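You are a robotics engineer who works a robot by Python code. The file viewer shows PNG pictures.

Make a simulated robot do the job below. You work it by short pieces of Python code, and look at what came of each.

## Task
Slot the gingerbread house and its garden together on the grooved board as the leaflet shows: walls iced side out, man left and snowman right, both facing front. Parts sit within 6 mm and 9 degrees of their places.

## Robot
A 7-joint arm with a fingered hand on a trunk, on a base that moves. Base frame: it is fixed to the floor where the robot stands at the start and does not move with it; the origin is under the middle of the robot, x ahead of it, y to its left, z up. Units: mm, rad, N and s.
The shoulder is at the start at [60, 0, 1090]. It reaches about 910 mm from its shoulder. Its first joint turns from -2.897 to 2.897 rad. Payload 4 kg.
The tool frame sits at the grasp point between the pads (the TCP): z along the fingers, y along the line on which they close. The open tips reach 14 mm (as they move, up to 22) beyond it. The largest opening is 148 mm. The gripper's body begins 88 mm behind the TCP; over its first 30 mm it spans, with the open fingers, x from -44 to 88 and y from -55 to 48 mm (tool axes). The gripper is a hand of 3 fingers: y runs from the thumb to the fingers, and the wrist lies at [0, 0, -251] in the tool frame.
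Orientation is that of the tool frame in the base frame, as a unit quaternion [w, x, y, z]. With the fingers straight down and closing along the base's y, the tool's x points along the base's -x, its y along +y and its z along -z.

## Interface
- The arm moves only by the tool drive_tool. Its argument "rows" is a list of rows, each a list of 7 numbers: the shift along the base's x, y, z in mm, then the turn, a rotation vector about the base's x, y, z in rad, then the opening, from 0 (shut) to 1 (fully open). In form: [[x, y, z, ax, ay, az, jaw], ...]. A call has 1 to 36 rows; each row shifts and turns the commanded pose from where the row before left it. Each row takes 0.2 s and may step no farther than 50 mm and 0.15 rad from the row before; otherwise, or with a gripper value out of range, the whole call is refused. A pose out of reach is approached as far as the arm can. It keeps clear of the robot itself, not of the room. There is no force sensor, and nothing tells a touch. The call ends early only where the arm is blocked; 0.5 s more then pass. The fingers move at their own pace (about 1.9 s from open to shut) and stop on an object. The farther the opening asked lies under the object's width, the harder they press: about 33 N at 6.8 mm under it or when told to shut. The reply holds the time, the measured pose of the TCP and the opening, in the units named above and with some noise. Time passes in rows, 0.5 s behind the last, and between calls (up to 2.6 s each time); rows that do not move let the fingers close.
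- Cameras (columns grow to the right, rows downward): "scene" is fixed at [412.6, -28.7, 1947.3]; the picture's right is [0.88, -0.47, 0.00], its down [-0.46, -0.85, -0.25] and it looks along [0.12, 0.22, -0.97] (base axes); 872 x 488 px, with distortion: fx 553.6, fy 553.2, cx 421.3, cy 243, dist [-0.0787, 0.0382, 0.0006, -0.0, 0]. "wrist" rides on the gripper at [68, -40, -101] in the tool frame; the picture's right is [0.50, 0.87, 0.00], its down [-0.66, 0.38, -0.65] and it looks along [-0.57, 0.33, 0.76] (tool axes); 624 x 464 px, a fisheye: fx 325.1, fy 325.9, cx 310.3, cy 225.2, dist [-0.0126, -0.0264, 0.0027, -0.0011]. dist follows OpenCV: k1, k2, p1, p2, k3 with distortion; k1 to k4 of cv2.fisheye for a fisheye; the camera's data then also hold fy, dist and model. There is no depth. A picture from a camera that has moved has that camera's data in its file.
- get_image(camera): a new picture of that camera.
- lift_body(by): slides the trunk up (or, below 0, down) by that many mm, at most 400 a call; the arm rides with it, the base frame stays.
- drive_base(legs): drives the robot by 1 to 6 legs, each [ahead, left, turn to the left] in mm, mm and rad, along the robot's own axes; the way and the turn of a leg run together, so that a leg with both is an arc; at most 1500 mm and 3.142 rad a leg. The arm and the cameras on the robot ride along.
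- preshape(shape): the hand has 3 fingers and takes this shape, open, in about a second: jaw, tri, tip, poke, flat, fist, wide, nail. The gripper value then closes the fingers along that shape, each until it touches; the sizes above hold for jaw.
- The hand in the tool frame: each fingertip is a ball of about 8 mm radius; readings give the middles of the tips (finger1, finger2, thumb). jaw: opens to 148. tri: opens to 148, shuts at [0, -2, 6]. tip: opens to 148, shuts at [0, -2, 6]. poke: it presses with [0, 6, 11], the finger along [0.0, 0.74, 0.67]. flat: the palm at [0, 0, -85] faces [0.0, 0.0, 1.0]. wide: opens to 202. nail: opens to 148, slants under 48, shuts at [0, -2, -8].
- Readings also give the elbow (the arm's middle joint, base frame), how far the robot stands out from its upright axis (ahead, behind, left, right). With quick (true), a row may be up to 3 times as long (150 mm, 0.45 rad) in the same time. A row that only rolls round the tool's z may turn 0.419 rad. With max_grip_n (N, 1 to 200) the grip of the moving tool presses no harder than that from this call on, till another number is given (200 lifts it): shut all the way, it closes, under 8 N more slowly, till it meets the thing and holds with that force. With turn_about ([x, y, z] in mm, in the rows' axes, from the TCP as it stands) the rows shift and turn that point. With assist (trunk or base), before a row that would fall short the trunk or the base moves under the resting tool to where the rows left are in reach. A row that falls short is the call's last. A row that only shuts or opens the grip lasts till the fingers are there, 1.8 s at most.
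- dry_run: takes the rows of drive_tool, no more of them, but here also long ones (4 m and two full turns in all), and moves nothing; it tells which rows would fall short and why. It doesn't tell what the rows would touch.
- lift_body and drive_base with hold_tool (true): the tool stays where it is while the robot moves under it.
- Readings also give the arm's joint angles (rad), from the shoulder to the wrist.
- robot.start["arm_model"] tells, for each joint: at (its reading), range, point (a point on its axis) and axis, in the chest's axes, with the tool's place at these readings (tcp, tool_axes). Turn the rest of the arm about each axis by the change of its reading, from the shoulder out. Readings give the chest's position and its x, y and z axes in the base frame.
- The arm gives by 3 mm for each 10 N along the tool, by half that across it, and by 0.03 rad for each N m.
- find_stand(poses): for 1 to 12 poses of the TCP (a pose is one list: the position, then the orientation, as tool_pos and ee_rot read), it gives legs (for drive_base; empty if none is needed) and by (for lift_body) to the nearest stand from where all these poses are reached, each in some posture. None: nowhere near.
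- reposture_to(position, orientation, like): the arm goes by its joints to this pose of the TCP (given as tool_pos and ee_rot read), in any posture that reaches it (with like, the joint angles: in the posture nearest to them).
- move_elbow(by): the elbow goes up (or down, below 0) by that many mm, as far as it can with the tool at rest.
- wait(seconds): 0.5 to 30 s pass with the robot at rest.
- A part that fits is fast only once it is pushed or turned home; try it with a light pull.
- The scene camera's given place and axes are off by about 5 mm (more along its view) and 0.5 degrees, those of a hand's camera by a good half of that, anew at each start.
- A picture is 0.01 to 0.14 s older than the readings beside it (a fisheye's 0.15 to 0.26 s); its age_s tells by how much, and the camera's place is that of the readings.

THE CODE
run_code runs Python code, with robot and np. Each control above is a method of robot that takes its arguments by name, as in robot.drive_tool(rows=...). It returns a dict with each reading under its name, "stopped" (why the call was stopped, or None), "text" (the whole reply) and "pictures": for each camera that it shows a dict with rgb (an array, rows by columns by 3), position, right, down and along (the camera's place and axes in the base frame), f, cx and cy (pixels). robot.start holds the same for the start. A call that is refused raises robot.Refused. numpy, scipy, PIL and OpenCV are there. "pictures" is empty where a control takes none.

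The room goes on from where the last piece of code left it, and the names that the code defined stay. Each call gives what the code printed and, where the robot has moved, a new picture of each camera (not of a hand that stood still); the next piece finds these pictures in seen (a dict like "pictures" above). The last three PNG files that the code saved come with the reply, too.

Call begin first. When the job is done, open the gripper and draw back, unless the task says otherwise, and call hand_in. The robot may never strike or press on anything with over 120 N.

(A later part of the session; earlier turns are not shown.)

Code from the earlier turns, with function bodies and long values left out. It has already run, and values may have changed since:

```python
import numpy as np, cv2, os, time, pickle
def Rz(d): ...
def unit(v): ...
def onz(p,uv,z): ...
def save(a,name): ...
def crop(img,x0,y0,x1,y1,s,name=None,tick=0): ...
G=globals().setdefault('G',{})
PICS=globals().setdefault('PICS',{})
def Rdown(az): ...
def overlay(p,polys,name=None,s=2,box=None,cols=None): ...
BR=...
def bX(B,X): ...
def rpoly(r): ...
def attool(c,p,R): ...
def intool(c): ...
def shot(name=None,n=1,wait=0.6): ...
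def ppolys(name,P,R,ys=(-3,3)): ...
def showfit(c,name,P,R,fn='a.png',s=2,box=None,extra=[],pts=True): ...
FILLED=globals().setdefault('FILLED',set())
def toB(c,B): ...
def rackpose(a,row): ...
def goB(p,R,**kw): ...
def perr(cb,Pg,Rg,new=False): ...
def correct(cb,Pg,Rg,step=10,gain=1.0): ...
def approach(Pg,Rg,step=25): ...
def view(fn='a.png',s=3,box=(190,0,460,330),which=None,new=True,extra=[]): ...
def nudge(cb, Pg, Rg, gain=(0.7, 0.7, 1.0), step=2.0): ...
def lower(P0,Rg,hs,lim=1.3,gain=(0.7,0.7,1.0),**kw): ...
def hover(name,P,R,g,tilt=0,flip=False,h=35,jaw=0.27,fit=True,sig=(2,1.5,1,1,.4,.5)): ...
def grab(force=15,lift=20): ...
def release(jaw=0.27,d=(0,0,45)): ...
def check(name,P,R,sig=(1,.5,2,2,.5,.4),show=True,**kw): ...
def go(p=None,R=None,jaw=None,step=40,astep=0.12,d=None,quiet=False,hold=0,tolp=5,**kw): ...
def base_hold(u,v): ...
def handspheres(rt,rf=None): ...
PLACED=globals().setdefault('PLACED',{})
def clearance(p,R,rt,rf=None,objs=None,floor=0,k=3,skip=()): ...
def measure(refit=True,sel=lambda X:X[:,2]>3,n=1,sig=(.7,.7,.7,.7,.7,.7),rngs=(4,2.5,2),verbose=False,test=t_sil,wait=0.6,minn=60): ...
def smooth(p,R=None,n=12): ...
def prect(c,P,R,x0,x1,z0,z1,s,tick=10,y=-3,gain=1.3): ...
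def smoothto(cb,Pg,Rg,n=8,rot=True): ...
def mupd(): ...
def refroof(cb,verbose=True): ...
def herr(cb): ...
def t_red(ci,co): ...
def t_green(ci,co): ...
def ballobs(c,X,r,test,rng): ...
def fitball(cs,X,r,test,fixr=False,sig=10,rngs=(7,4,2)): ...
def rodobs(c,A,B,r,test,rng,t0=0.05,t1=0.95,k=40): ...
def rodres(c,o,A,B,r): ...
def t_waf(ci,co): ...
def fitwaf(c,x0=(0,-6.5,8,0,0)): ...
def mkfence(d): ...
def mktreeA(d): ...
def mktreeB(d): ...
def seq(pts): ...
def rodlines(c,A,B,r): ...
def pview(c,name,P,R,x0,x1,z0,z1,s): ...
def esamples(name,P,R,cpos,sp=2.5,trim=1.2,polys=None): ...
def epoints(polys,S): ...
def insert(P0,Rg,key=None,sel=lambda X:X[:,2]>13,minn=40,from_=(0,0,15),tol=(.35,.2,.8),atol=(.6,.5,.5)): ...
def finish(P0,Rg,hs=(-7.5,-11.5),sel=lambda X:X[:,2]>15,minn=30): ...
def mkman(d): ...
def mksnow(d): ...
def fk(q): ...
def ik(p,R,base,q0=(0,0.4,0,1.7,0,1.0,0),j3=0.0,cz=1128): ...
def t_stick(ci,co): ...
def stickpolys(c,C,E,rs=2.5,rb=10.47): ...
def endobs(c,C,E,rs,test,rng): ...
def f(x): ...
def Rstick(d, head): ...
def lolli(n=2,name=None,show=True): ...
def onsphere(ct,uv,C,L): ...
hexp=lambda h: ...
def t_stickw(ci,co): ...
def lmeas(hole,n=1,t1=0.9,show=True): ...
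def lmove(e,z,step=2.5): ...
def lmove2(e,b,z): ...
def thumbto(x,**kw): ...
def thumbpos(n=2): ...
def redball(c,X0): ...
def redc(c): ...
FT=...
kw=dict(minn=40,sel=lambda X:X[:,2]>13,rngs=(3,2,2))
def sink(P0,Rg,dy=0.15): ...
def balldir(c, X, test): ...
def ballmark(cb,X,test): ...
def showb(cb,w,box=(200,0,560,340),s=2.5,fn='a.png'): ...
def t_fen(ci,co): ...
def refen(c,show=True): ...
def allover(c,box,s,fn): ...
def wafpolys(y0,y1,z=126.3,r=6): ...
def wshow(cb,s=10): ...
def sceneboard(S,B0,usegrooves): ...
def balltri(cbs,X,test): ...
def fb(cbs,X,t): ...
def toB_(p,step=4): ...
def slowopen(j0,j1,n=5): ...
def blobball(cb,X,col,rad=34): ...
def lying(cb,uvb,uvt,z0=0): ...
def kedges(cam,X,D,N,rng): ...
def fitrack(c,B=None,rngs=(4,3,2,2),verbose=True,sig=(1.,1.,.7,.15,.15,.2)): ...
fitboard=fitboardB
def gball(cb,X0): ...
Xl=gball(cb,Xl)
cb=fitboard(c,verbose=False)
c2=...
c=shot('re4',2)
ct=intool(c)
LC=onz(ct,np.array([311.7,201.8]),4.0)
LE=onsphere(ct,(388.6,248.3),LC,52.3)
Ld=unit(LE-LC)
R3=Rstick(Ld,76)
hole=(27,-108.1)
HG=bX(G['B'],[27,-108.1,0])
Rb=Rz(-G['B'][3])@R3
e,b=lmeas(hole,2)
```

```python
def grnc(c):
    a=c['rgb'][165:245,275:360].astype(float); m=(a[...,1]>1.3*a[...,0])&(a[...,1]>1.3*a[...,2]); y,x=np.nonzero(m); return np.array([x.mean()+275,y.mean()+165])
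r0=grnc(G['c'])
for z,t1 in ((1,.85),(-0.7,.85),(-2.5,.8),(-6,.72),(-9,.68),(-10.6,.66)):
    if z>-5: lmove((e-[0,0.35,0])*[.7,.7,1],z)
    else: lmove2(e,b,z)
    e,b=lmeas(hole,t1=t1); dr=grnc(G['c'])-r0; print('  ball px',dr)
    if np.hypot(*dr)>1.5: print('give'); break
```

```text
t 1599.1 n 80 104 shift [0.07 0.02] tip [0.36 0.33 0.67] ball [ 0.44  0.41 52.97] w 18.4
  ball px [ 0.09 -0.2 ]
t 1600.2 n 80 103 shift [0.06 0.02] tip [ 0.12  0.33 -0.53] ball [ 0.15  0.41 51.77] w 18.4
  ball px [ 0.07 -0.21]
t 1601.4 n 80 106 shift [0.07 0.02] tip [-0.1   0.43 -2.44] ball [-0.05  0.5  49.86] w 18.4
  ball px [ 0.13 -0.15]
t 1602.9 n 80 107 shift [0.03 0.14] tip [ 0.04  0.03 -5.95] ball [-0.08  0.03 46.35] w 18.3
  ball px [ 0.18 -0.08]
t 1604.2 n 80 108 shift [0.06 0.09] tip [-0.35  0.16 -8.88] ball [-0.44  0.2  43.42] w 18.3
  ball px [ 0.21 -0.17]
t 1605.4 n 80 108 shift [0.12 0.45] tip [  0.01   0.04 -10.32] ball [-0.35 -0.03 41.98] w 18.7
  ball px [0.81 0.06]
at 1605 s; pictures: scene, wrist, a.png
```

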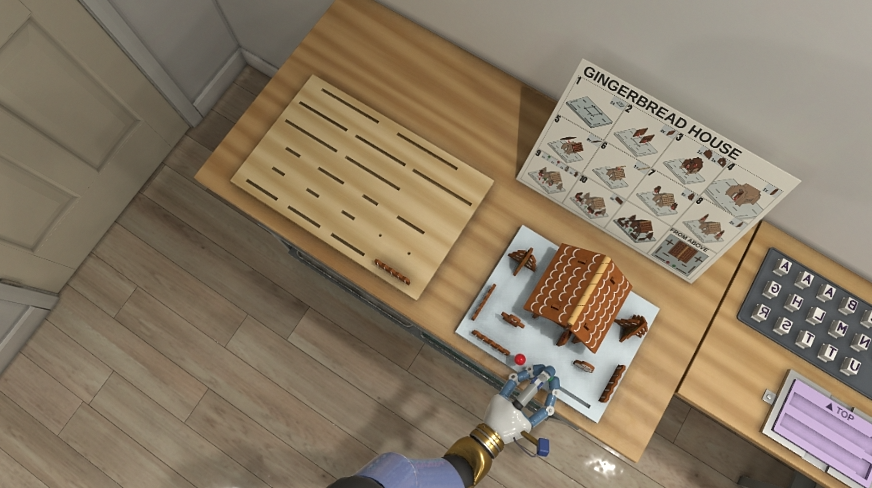

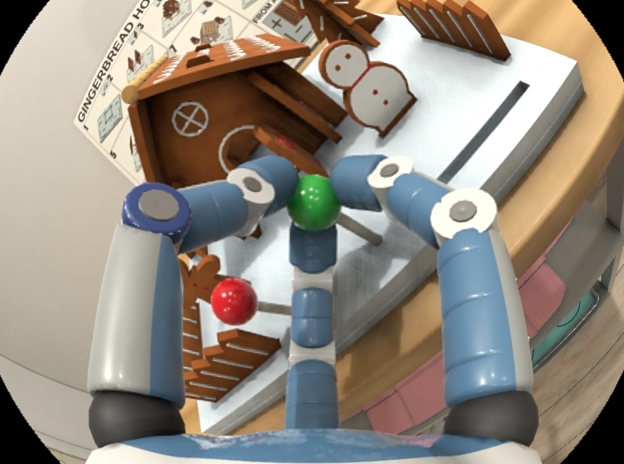

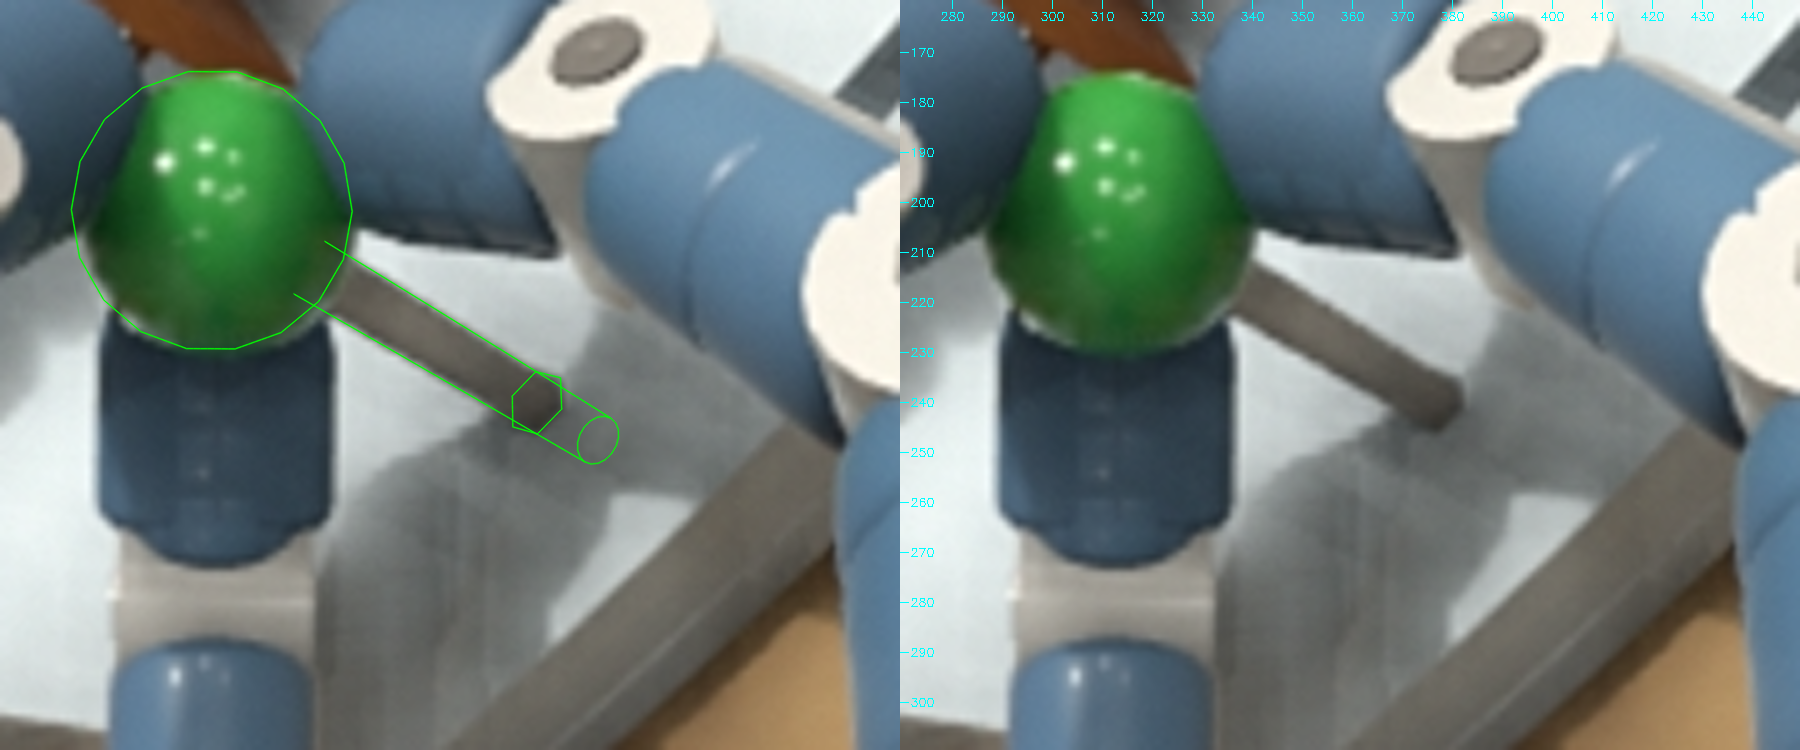

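```python
go(jaw=0.21,quiet=True)
go(d=-G['R'][:,2]*45+[0,0,3],step=8,quiet=True)
c=shot('re5',2); cb=fitboard(c)
a=overlay(cb,stickpolys(cb,np.array([27,-108.1,41.8]),np.array([27,-108.1,0]),2.5,10.6)+stickpolys(cb,np.array([-27,-108.1,41.8]),np.array([-27,-108.1,0]),2.5,10.6),None,4,(200,90,420,310)); save(a,'a.png')
go(d=-G['R'][:,2]*5+[0,0,70],step=15,quiet=True)
smooth([20,-160,1000],Rstick(Ld,45),n=10)
smooth([0,-135,1010],Rstick(Ld,15),n=8)
smooth([-20,-130,1010],Rdown(195),n=18)
go([-60,-135,1010],Rdown(90),quiet=True)
print(G['r']['joint angles'])
base_hold(-80,-590)
go([-288,-112,1000],quiet=True)
c,P1,R1=hover('fence',*rackpose(112,0),(0,32),h=30,jaw=0.25)
showfit(c,'fence',P1,R1,'b.png',3,(200,60,440,300));
```

```text
board n 113 in 109 med 0.06 x [ 0.21  0.26  0.53 -0.03 -0.08 -0.02] sd [0.4  0.14 0.17]
[-0.586, 0.667, -0.302, 1.391, 0.204, 1.117, 0.264]
base (array([ -75.05, -589.46]), np.float64(0.136509567289723)) [ -56.44 -135.39 1011.  ]
fit fence n 56 in 53 med 0.26 x [-1.05  0.31 -0.59 -0.08 -0.22 -0.41] sd [0.29 0.27 0.44 0.65 0.3  0.17]
seen at [-289.34 -112.9   847.41] d [-0.93  0.28 -0.59]
at 1633 s; pictures: scene, wrist, a.png, b.png
```

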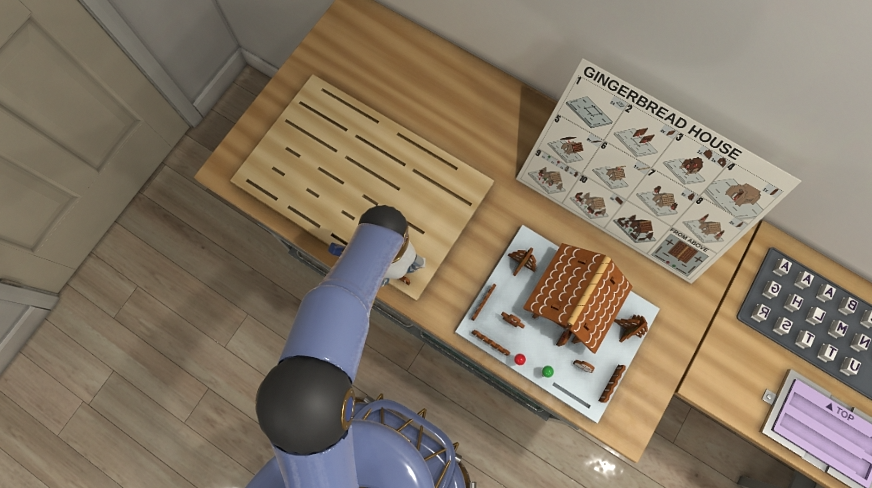

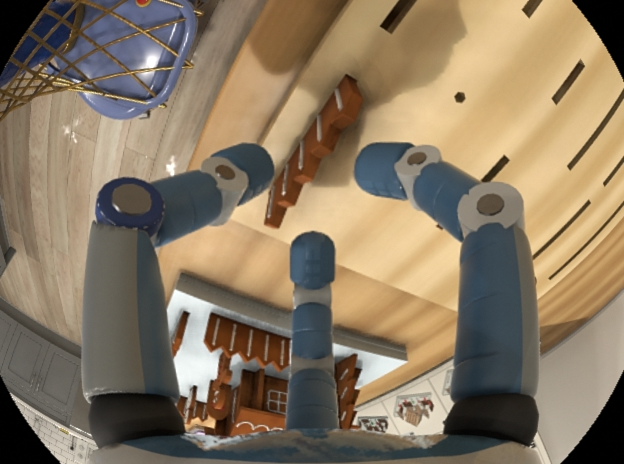

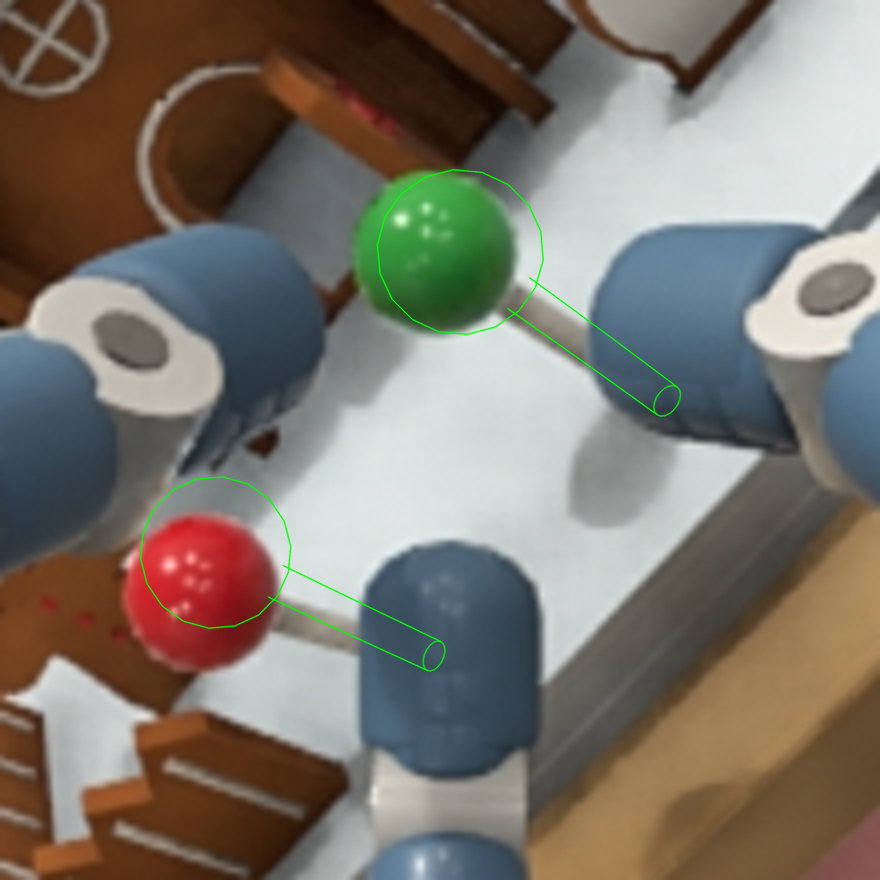

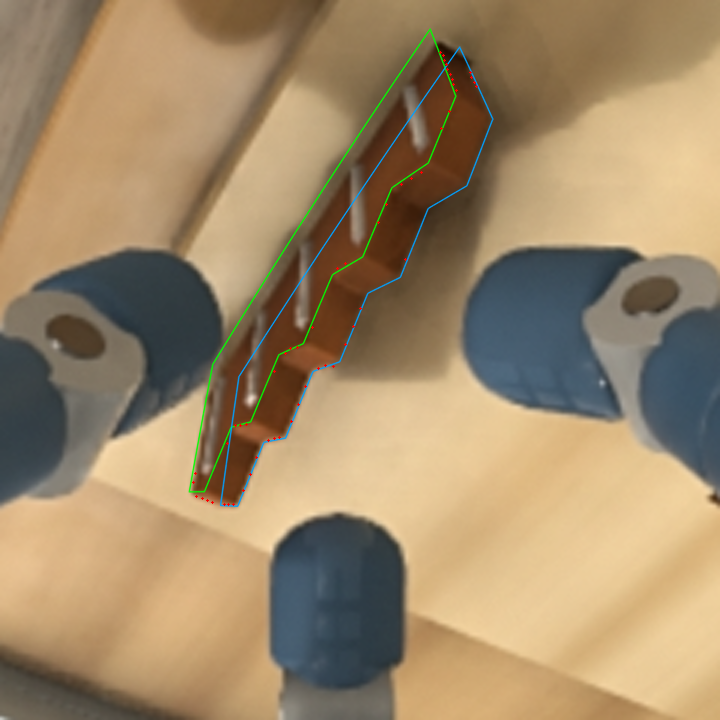

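```python
grab(15,lift=22)
go([G['p'][0],G['p'][1],990],step=25,quiet=True)
go([0,-140,990],Rdown(90),quiet=True)
go([130,-131,990],Rdown(89),quiet=True)
Pg,Rg=FT['fenFR']; P0=np.array([92,-112,0.]); approach(P0+[0,0,30],Rg)
c=shot(None,3); G['c']=c; refen(c); G['balls']=[]
cb=fitboard(c); G['cb']=cb; print(perr(cb,P0+[0,0,30],Rg))
marks=[blobball(cb,[26,-105,41.6],'g')]; print(marks)
showb(cb,'fenFR',fn='b.png')
```

```text
grip 6.6 [[5.8, 5.4, 4.4], [-5.8, 4.7, 5.3], [0.2, -12.1, 5.5]]
[62, 62, 62, 62, 62, 62]
fit fence n 86 in 86 med 0.11 x [-0.01  0.03  0.01 -0.03 -0.01  0.06] sd [0.07 0.05 0.12 0.08 0.13 0.1 ]
grip point in tool [ 0.73 -3.79  3.03] turn [ 2.81 -0.84 -0.47]
board n 49 in 49 med 0.09 x [ 0.17 -0.93 -0.42 -0.06 -0.02 -0.06] sd [0.26 0.09 0.47]
(array([-0.7 ,  0.81,  0.62]), array([ 2.84, -1.07, -0.16]))
[array([  23.65, -103.06,   41.6 ])]
at 1643 s; pictures: scene, wrist, a.png, b.png
```

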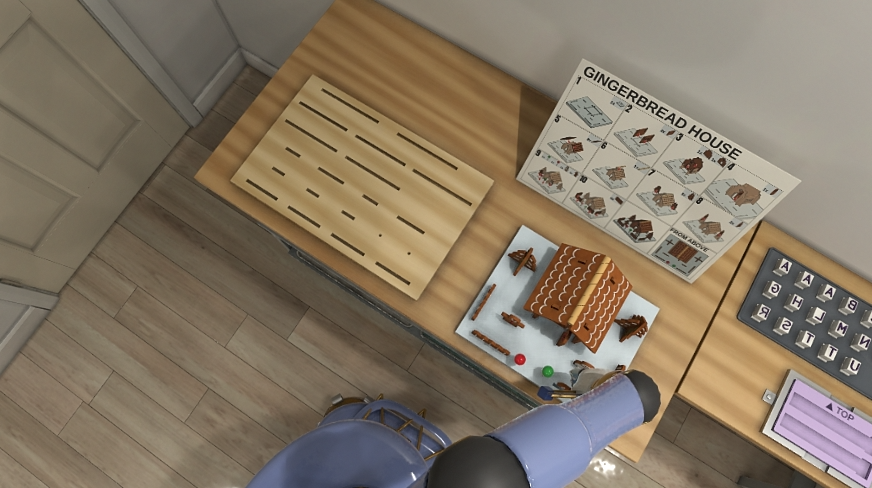

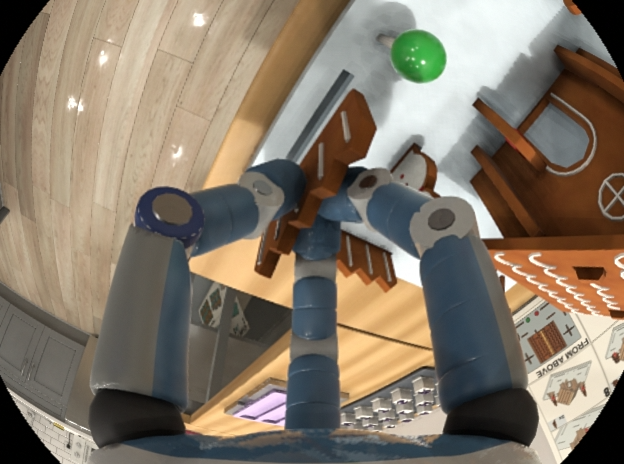

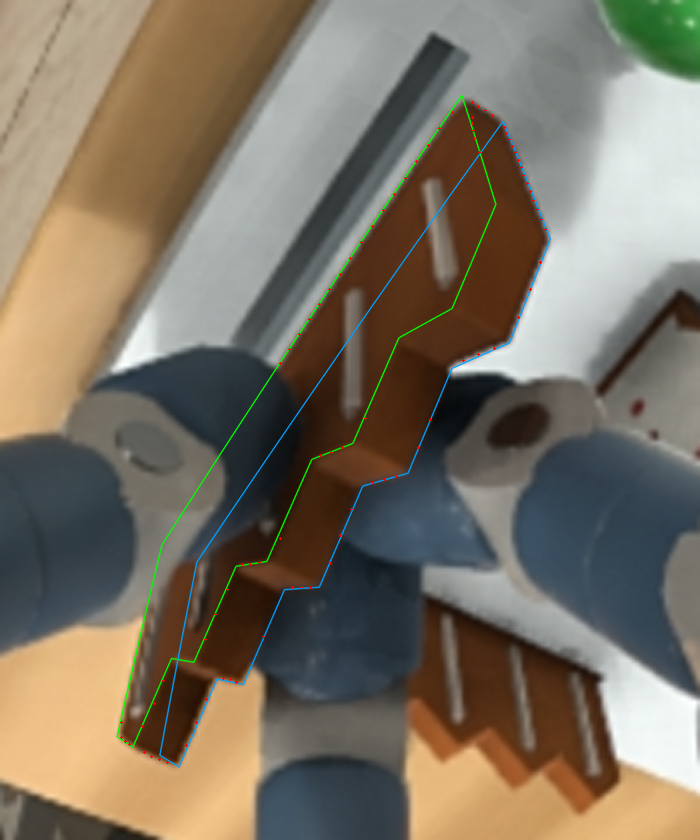

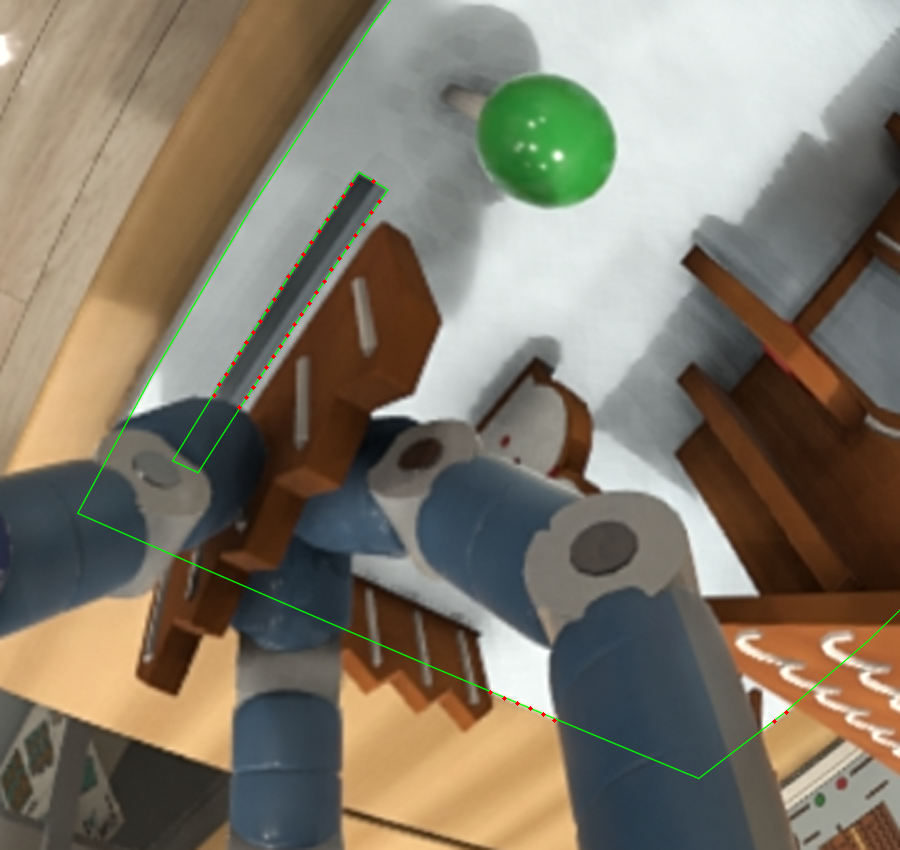

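```python
kw.update(minn=0,test=t_fen)
correct(cb,P0+[0,0,18],Rg); cb=measure(n=2,**kw); print(cb['nin'],cb['bx'],perr(cb,P0+[0,0,18],Rg),G['slip']); marks.append(ballmark(cb,marks[0],t_green)); print(marks)
G['balls']=[(np.mean(marks,0),t_green)]
correct(cb,P0+[0,0.1,6],Rg); cb=measure(**kw); print(cb['nin'],cb['bx'],perr(cb,P0+[0,0,6],Rg))
nudge(cb,P0+[0,0.1,1.5],Rg,(.8,.8,1))
ok=sink(P0,Rg,dy=0.1); print(ok,G['cb']['nin'],G['cb']['bx'])
if ok: print(lower(P0,Rg,(-8,-11.5),minn=0,sel=lambda X:X[:,2]>15,rngs=(3,2,2),test=t_fen))
view(which=['fenFR'],box=(220,40,440,300))
```

```text
26 [-0.53 -1.73  0.16  0.   -0.04 -0.05] (array([ 0.36, -0.09, -0.31]), array([-0.04,  0.24, -0.21])) [-0.01 -0.15  0.04 -0.18 -0.01 -0.02]
[array([  23.65, -103.06,   41.6 ]), array([  23.96, -103.1 ,   41.6 ])]
23 [-0.64 -1.04  0.11 -0.03  0.    0.02] (array([-0.85, -0.2 ,  0.4 ]), array([ 0.15, -0.05, -0.26]))
 servo 5 err [-0.24 -0.47 -0.03] [ 0.22 -0.02 -0.16] slip [ 0.05 -0.    0.01  0.01 -0.07 -0.07] nb 9
 h -0.5 err [0.02 0.99 0.51] [ 0.15 -0.05 -0.24] slip [-0.03 -0.06  0.07 -0.03 -0.   -0.03] part [-0.    0.94  0.58]
 h -2.5 err [-0.24 -0.06 -0.37] [ 0.26 -0.13 -0.17] slip [ 0.16  0.12 -0.07  0.19 -0.2   0.06] part [-0.08  0.05 -0.44]
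 h -5 err [ 0.16 -0.66  0.22] [ 0.22 -0.09 -0.23] slip [-0.08  0.18  0.03  0.47  0.08  0.16] part [ 0.08 -0.48  0.26]
True 9 [-0.19 -0.57  0.07  0.01 -0.02  0.02]
 h -8 err [ 0.1   0.15 -0.22] [ 0.27 -0.2  -0.12] slip [ 0.12  0.02 -0.02  0.06 -0.2   0.1 ] part [ 0.22  0.17 -0.24]
 h -11.5 err [-0.1   2.    0.44] [ 0.19 -0.09 -0.25] slip [ 0.02 -0.06  0.03 -0.05 -0.07 -0.06] part [-0.08  1.94  0.47]
True
at 1659 s; pictures: scene, wrist, a.png
```

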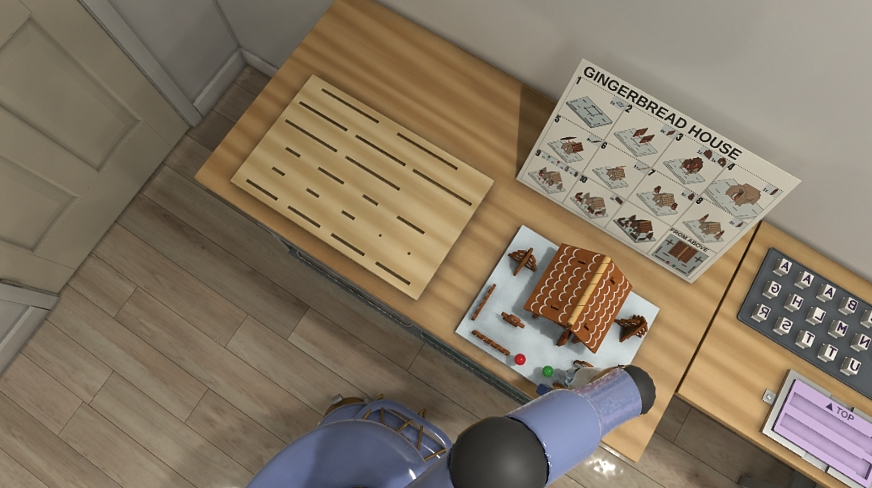

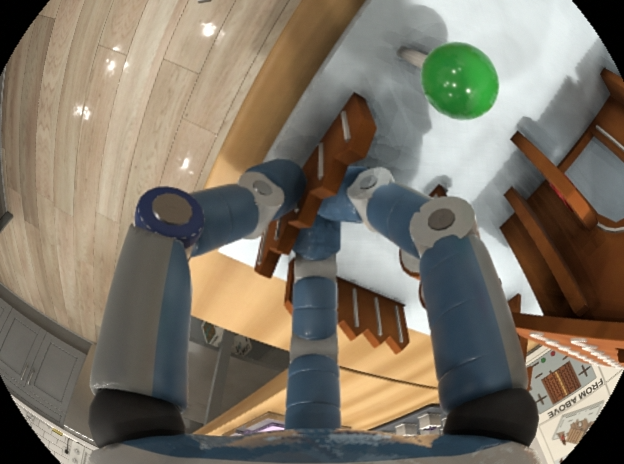

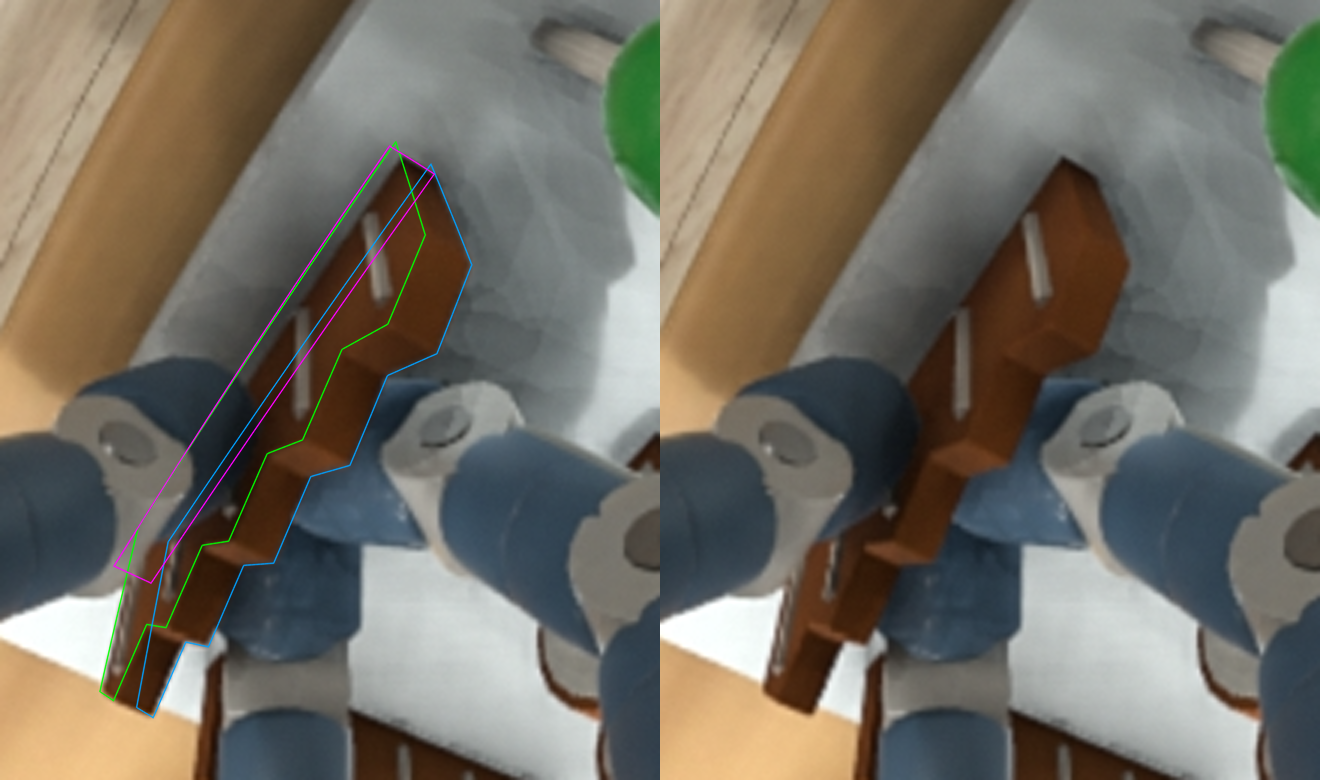

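```python
release(0.2,(0,0,42)); FILLED.add('fenFR')
Pq,Rq=check('fence',*FT['fenFR'],sig=(1,.5,2,2,.5,.4),test=t_fen,show=False); PLACED['fenFR']=('fence',Pq,Rq)
XGm=np.mean(marks,0); G['balls']=[]; FILLED.discard('fenFR')
XRm=np.mean([blobball(fitboard(PICS[k],verbose=False),[-31,-113,41.6],'r',60) for k in ('re0',)],0); FILLED.add('fenFR'); print(XGm,XRm)
F1=lambda r:np.array([r*np.cos(np.pi/6),r*.5,6.])
lean=XGm[:2]-[27,-108.1]; ug=np.array([*unit(lean),0]); Rn_=Rdown(90); tipg=XGm+ug*23+[0,0,3]; pg=tipg-Rn_@F1(35)
print(tipg,pg,clearance(pg,Rn_,35,k=3),clearance(pg-ug*12,Rn_,35,k=3))
goB([pg[0],pg[1],100],Rn_,jaw=0.365,step=20,quiet=True)
goB([pg[0],pg[1],72],Rn_,step=15,quiet=True)
G['balls']=[(XGm,t_green),(XRm,t_red)]
c=shot('str4',3); cb=fitboard(c); print(cb['P'],c['tips'].tolist(),c['w'])
a=overlay(cb,[rpoly(BR[0]),hexp((27,-108.1))]+stickpolys(cb,XGm,np.array([27,-108.1,0]),2.5,10.5)+stickpolys(cb,XRm,np.array([-27,-108.1,0]),2.5,10.5),'a.png',4,(200,0,480,260))
```

```text
fit fence n 69 in 68 med 0.15 x [ 0.43  0.13 -0.48  0.19 -0.53 -0.18] sd [0.28 0.38 0.36 0.45 0.3  0.12]
placed [  92.43 -111.87  -12.48] [ 0.19 -0.53 -0.18]
[  23.81 -103.08   41.6 ] [ -31.23 -112.61   41.6 ]
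[ 11.46 -83.68  44.6 ] [  41.77 -101.18   50.6 ] [(12.3, 'snow', 'f21'), (19.4, 'fenFR', 'f22'), (31.4, 'red2', 'f12')] [(10.1, 'fenFR', 'f22'), (22.5, 'snow', 'f21'), (31.1, 'red2', 'f12')]
board n 15 in 15 med 0.07 x [-0.97 -0.59  0.15 -0.07 -0.1   0.01] sd [0.17 0.16 0.48]
[  40.98 -101.64   70.83] [[31.0, 17.4, 5.2], [-29.7, 18.3, 5.8], [0.4, -35.5, 6.2]] 54.0
at 1665 s; pictures: scene, wrist, a.png
```

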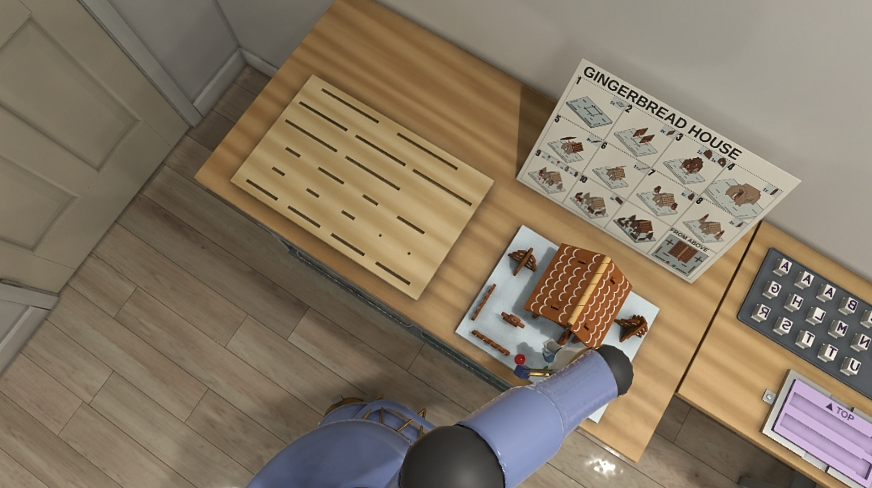

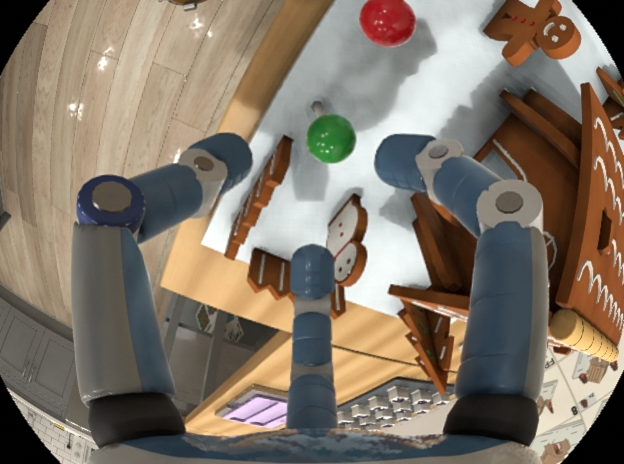

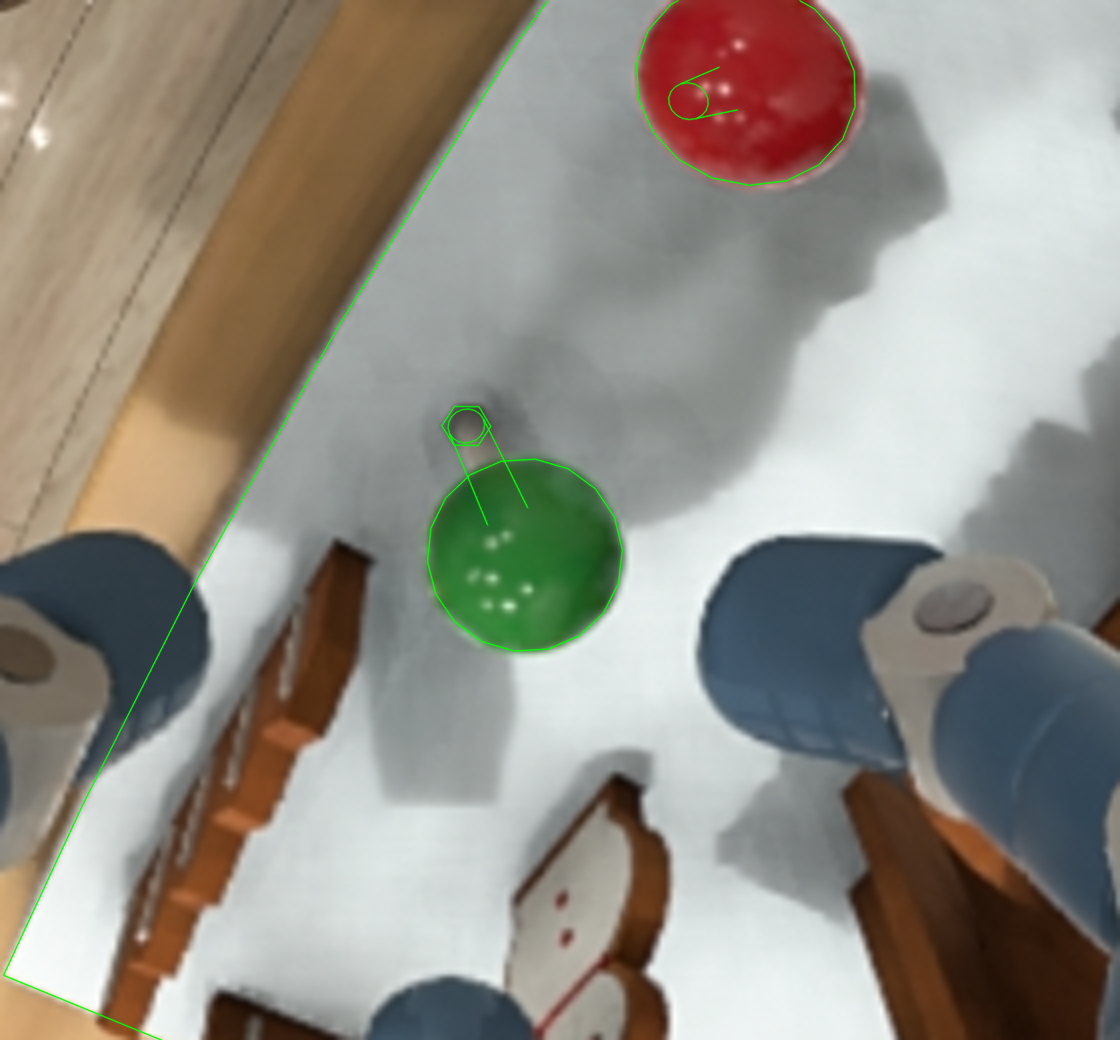

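```python
off0=cb['bx'][:3].copy(); G['balls']=[]
def kin(n=1):
    c=shot(None,n); q=toB(c,G['B']); return attool(c,q['P']+off0,q['R'])
def nudgeball(X0,hole,col,u,tipf,goal=1.0,maxn=14):
    X=X0.copy(); H=np.array([*hole,41.6])
    for k in range(maxn):
        q=kin(); X=blobball(q,X,col); l=X-H; tip=q['P']+q['R']@tipf; G['q']=q
        along=-(l@u); side=l@np.array([-u[1],u[0],0]); print(k,'lean',l[:2],'along %.1f side %.1f'%(along,side),'tip dist %.1f'%np.linalg.norm(tip-X))
        if along>goal or abs(side)>3.5: break
        gap=np.linalg.norm((tip-X)[:2])-18.3; s=min(max(gap,0)*0.6+1.2,3,max(goal+0.5-along,0.8))
        lat=(tip-X)@np.array([-u[1],u[0],0])
        go(d=Rz(G['B'][3])@(-u*s-np.array([-u[1],u[0],0])*np.clip(0.5*(lat-1.5*side),-1,1)),step=1.0,quiet=True)
    return X
go(d=Rz(G['B'][3])@(pg-cb['P']),step=5,quiet=True)
X=nudgeball(XGm,(27,-108.1),'g',ug,F1(35))
go(d=Rz(G['B'][3])@(ug*5),step=1.5,quiet=True); go(d=[0,0,22],step=6,quiet=True)
q=kin(3); XGn=blobball(q,X,'g'); print('lean now',XGn-[27,-108.1,41.6])
a=overlay(q,[rpoly(BR[0]),hexp((27,-108.1))]+stickpolys(q,np.array([27,-108.1,41.6]),np.array([27,-108.1,0]),2.5,10.5),'a.png',6,(250,20,420,200))
```

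```text
0 lean [-3.02  4.94] along -5.8 side -0.1 tip dist 22.8
1 lean [-3.78  5.35] along -6.5 side 0.3 tip dist 20.5
2 lean [-3.28  4.58] along -5.6 side 0.3 tip dist 18.6
3 lean [-1.48  4.2 ] along -4.3 side -1.0 tip dist 18.7
4 lean [-1.26  2.62] along -2.9 side -0.3 tip dist 18.8
5 lean [-1.02  1.41] along -1.7 side 0.1 tip dist 18.8
6 lean [-0.43  0.27] along -0.5 side 0.2 tip dist 19.0
7 lean [ 1.32 -0.4 ] along 1.0 side -0.9 tip dist 19.0
lean now [ 0.65 -1.99 -0.  ]
at 1680 s; pictures: scene, wrist, a.png
```

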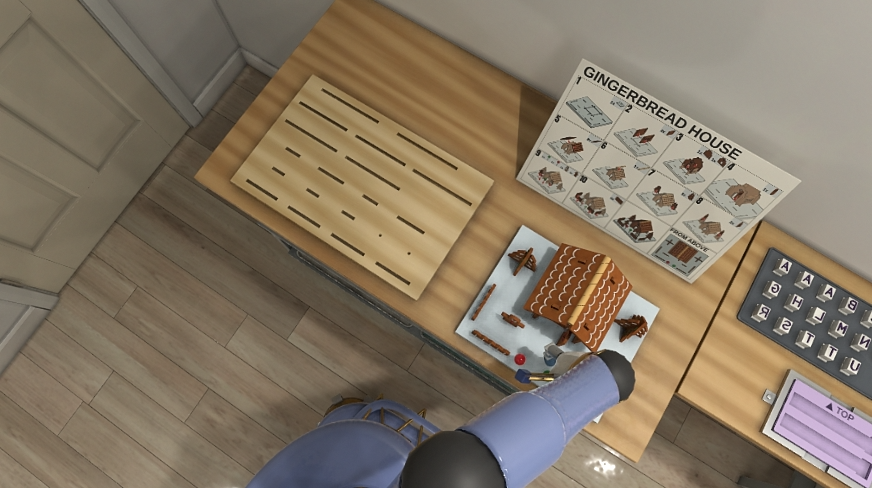

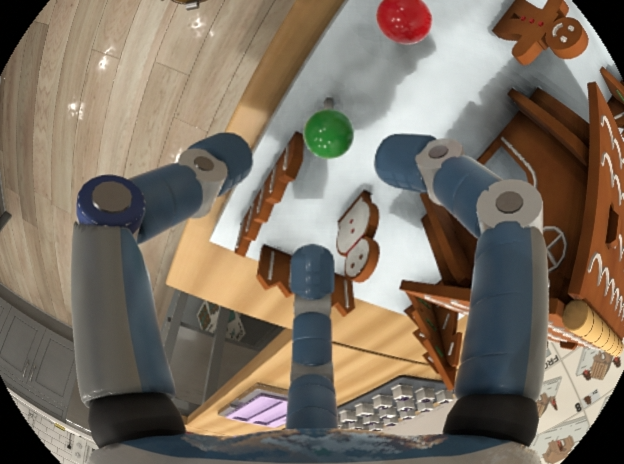

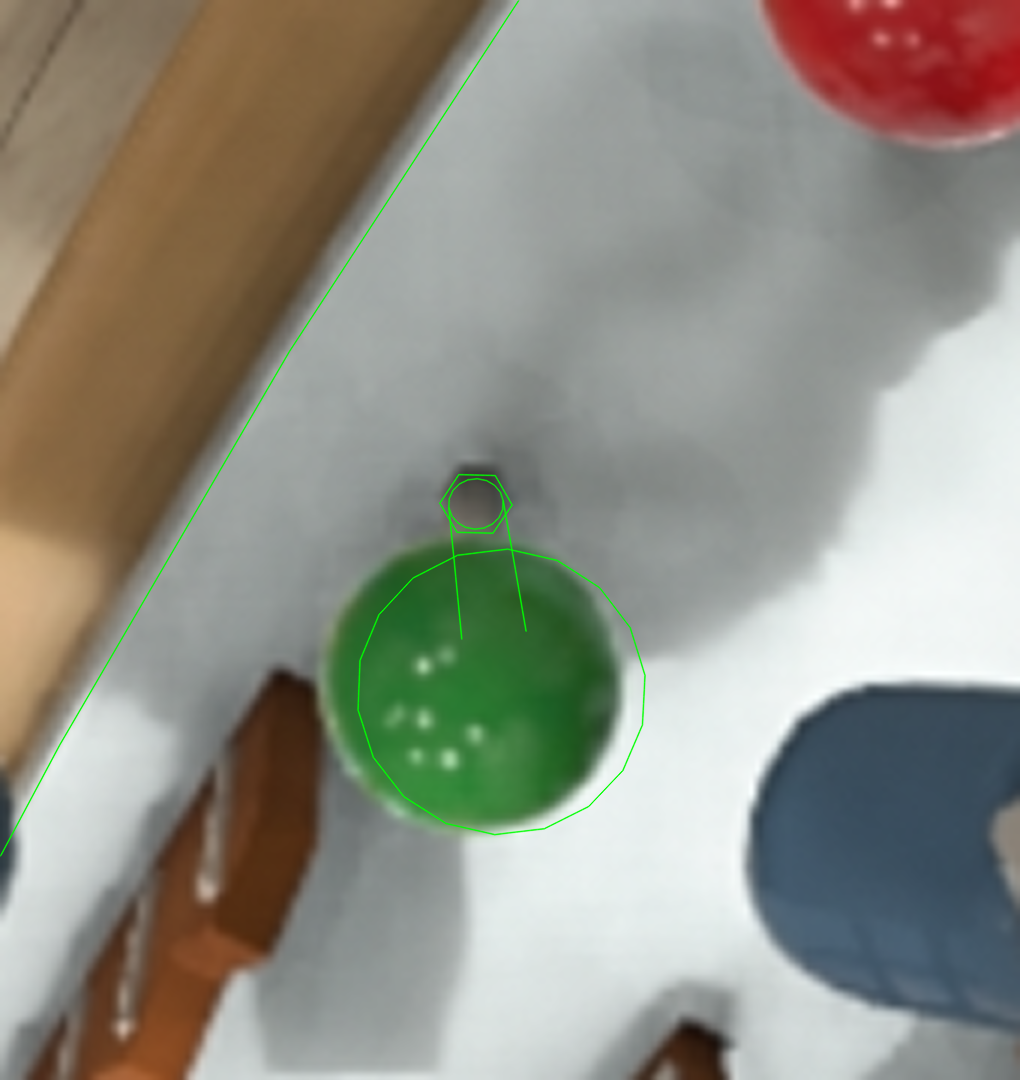

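```python
for j,Rr in enumerate((np.eye(3),Rz(90))): PLACED['green%d'%j]=('lolli',np.array([XGn[0],XGn[1],-12.]),Rr)
ur=np.array([*unit(XRm[:2]-[-27,-108.1]),0]); Rr_=Rdown(88); THt=np.array([0,-35,6.]); tipr=XRm+ur*23+[0,0,3]; pr=tipr-Rr_@THt
sk=('red0','red1','red2','red3'); print(tipr,pr,clearance(pr,Rr_,35,k=3,skip=sk),clearance(pr-ur*12,Rr_,35,k=3,skip=sk))
go(d=[0,0,20],quiet=True)
goB([pr[0],pr[1]-12,98],Rr_,step=15,quiet=True)
goB([pr[0],pr[1],75],Rr_,step=10,quiet=True)
G['balls']=[(XRm,t_red)]
c=shot('str5',3); cb=fitboard(c); print(cb['P'],c['tips'].tolist(),c['w']); off0=cb['bx'][:3].copy(); G['balls']=[]
a=overlay(cb,[rpoly(BR[0]),hexp((27,-108.1)),hexp((-27,-108.1))]+stickpolys(cb,XGn,np.array([27,-108.1,0]),2.5,10.5)+stickpolys(cb,XRm,np.array([-27,-108.1,0]),2.5,10.5)+ppolys(*PLACED['fenFL'],(-3,)),'a.png',4,(180,30,460,290))
```

```text
[ -46.96 -129.39   44.6 ] [-45.74 -94.41  50.6 ] [(3.2, 'man', 'f11'), (13.1, 'fenFL', 'th2'), (28.9, 'roofR', 'f20')] [(-5.4, 'man', 'f11'), (14.2, 'fenFL', 'th2'), (18.8, 'roofR', 'f20')]
board n 42 in 41 med 0.03 x [-0.   -0.82  0.2  -0.02 -0.04  0.03] sd [0.11 0.08 0.15]
[-46.48 -95.17  74.62] [[31.0, 17.4, 5.2], [-29.7, 18.3, 5.8], [0.4, -35.5, 6.2]] 54.2
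at 1684 s; pictures: scene, wrist, a.png
```

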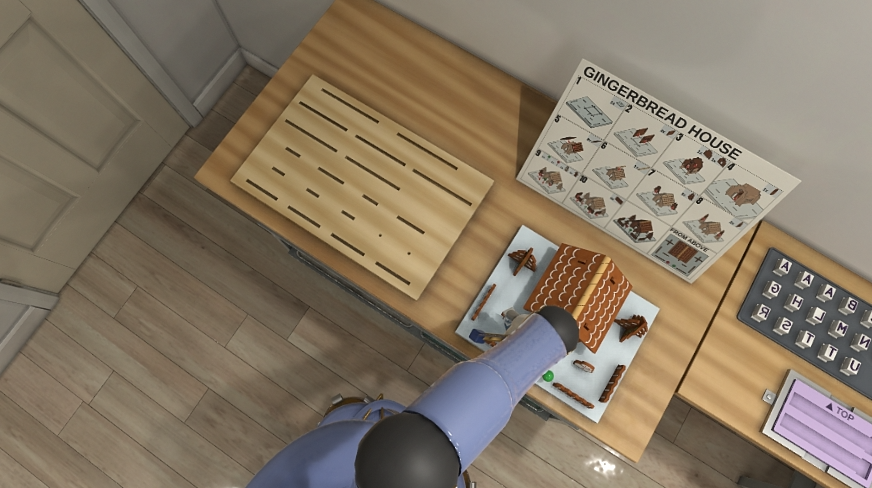

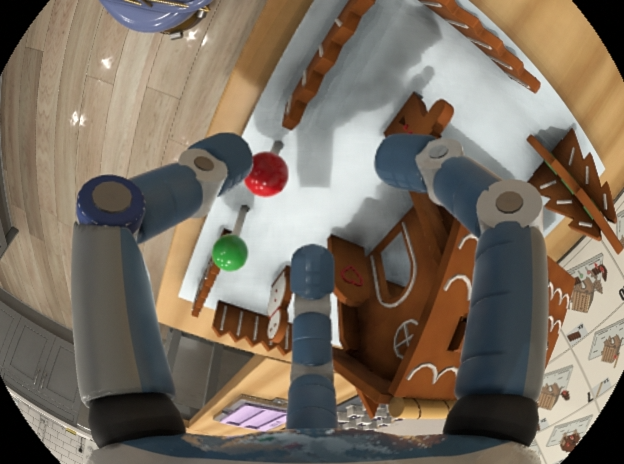

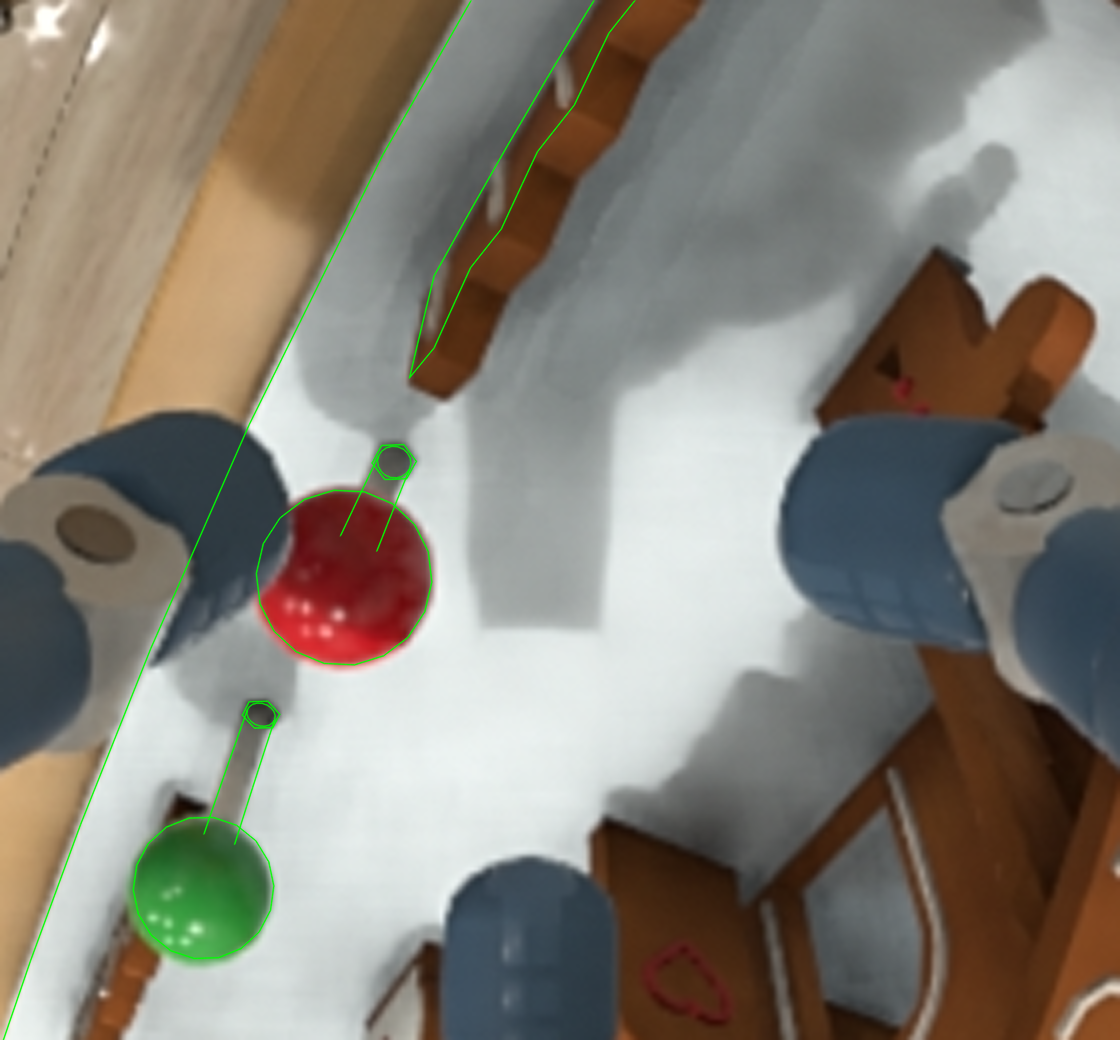

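```python
res=[]
for r_ in (24,27,30,35):
    for az in range(40,115,6):
        R_=Rdown(az); p_=tipr-R_@[0,-r_,6]; m=[]
        for s_ in (0,13):
            pp=p_-ur*s_; cl=clearance(pp,R_,r_,k=1,skip=sk)[0]
            nm_,Xs_,rs_=handspheres(r_); Wp=Xs_@R_.T+pp; bb=XRm-ur*max(0,s_-4.5); k=np.array([not n_.startswith('th') for n_ in nm_])
            m+= [cl[0],(np.linalg.norm(Wp[k]-bb,axis=1)-rs_[k]-10.5).min()]
        res.append((round(min(m),1),r_,az,np.round(m,1).tolist()))
for t in sorted(res,reverse=True)[:8]: print(t)
```

```text
(12.1, 30, 106, [12.1, 15.4, 12.9, 18.5])
(np.float64(8.8), 27, 100, [10.4, 8.8, 12.1, 12.3])
(8.6, 30, 100, [13.1, 13.8, 8.6, 17.3])
(8.2, 27, 106, [8.2, 10.6, 14.5, 13.5])
(7.8, 30, 112, [7.8, 17.3, 9.1, 20.0])
(7.8, 30, 64, [7.8, 11.6, 9.0, 15.8])
(np.float64(7.4), 27, 94, [13.1, 7.4, 8.0, 11.2])
(7.3, 35, 106, [13.1, 23.7, 7.3, 27.0])
at 1684 s; pictures: none, as the robot has not moved
```

```python
Rr_=Rdown(106); THt=np.array([0,-30,6.]); pr=tipr-Rr_@THt
go(jaw=0.297,quiet=True)
goB([pr[0],pr[1],76],Rr_,step=10,quiet=True)
G['balls']=[(XRm,t_red),(XGn,t_green)]
c=shot(None,2); cb=fitboard(c); off0=cb['bx'][:3].copy(); G['balls']=[]; print(c['tips'].tolist())
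go(d=Rz(G['B'][3])@(pr-cb['P']),step=5,quiet=True)
X=nudgeball(XRm,(-27,-108.1),'r',ur,THt)
go(d=Rz(G['B'][3])@(ur*5),step=1.5,quiet=True); go(d=[0,0,25],step=6,quiet=True)
q=kin(3); XRn=blobball(q,X,'r'); print('lean now',XRn-[-27,-108.1,41.6])
a=overlay(q,[rpoly(BR[0]),hexp((-27,-108.1))]+stickpolys(q,np.array([-27,-108.1,41.6]),np.array([-27,-108.1,0]),2.5,10.5),'a.png',5,(200,90,400,290))
```

```text
board n 50 in 50 med 0.04 x [-0.79 -1.04 -1.16  0.13 -0.02 -0.05] sd [0.15 0.09 0.1 ]
[[25.4, 15.4, 6.1], [-26.0, 15.2, 5.2], [-0.2, -30.3, 6.5]]
0 lean [-4.87 -4.56] along -6.7 side -0.4 tip dist 22.7
Traceback (most recent call last):
  File "code207", line 7, in <module>
    X=nudgeball(XRm,(-27,-108.1),'r',ur,THt)
  File "code204", line 7, in nudgeball
    q=kin(); X=blobball(q,X,col); l=X-H; tip=q['P']+q['R']@tipf; G['q']=q
               ~~~~~~~~^^^^^^^^^
  File "code186", line 5, in blobball
    return ballmark(cb,X1,t_green if col=='g' else t_red)
ValueError: matmul: Input operand 1 does not have enough dimensions (has 0, gufunc core with signature (n?,k),(k,m?)->(n?,m?) requires 1)
at 1690 s; pictures: scene, wrist
```

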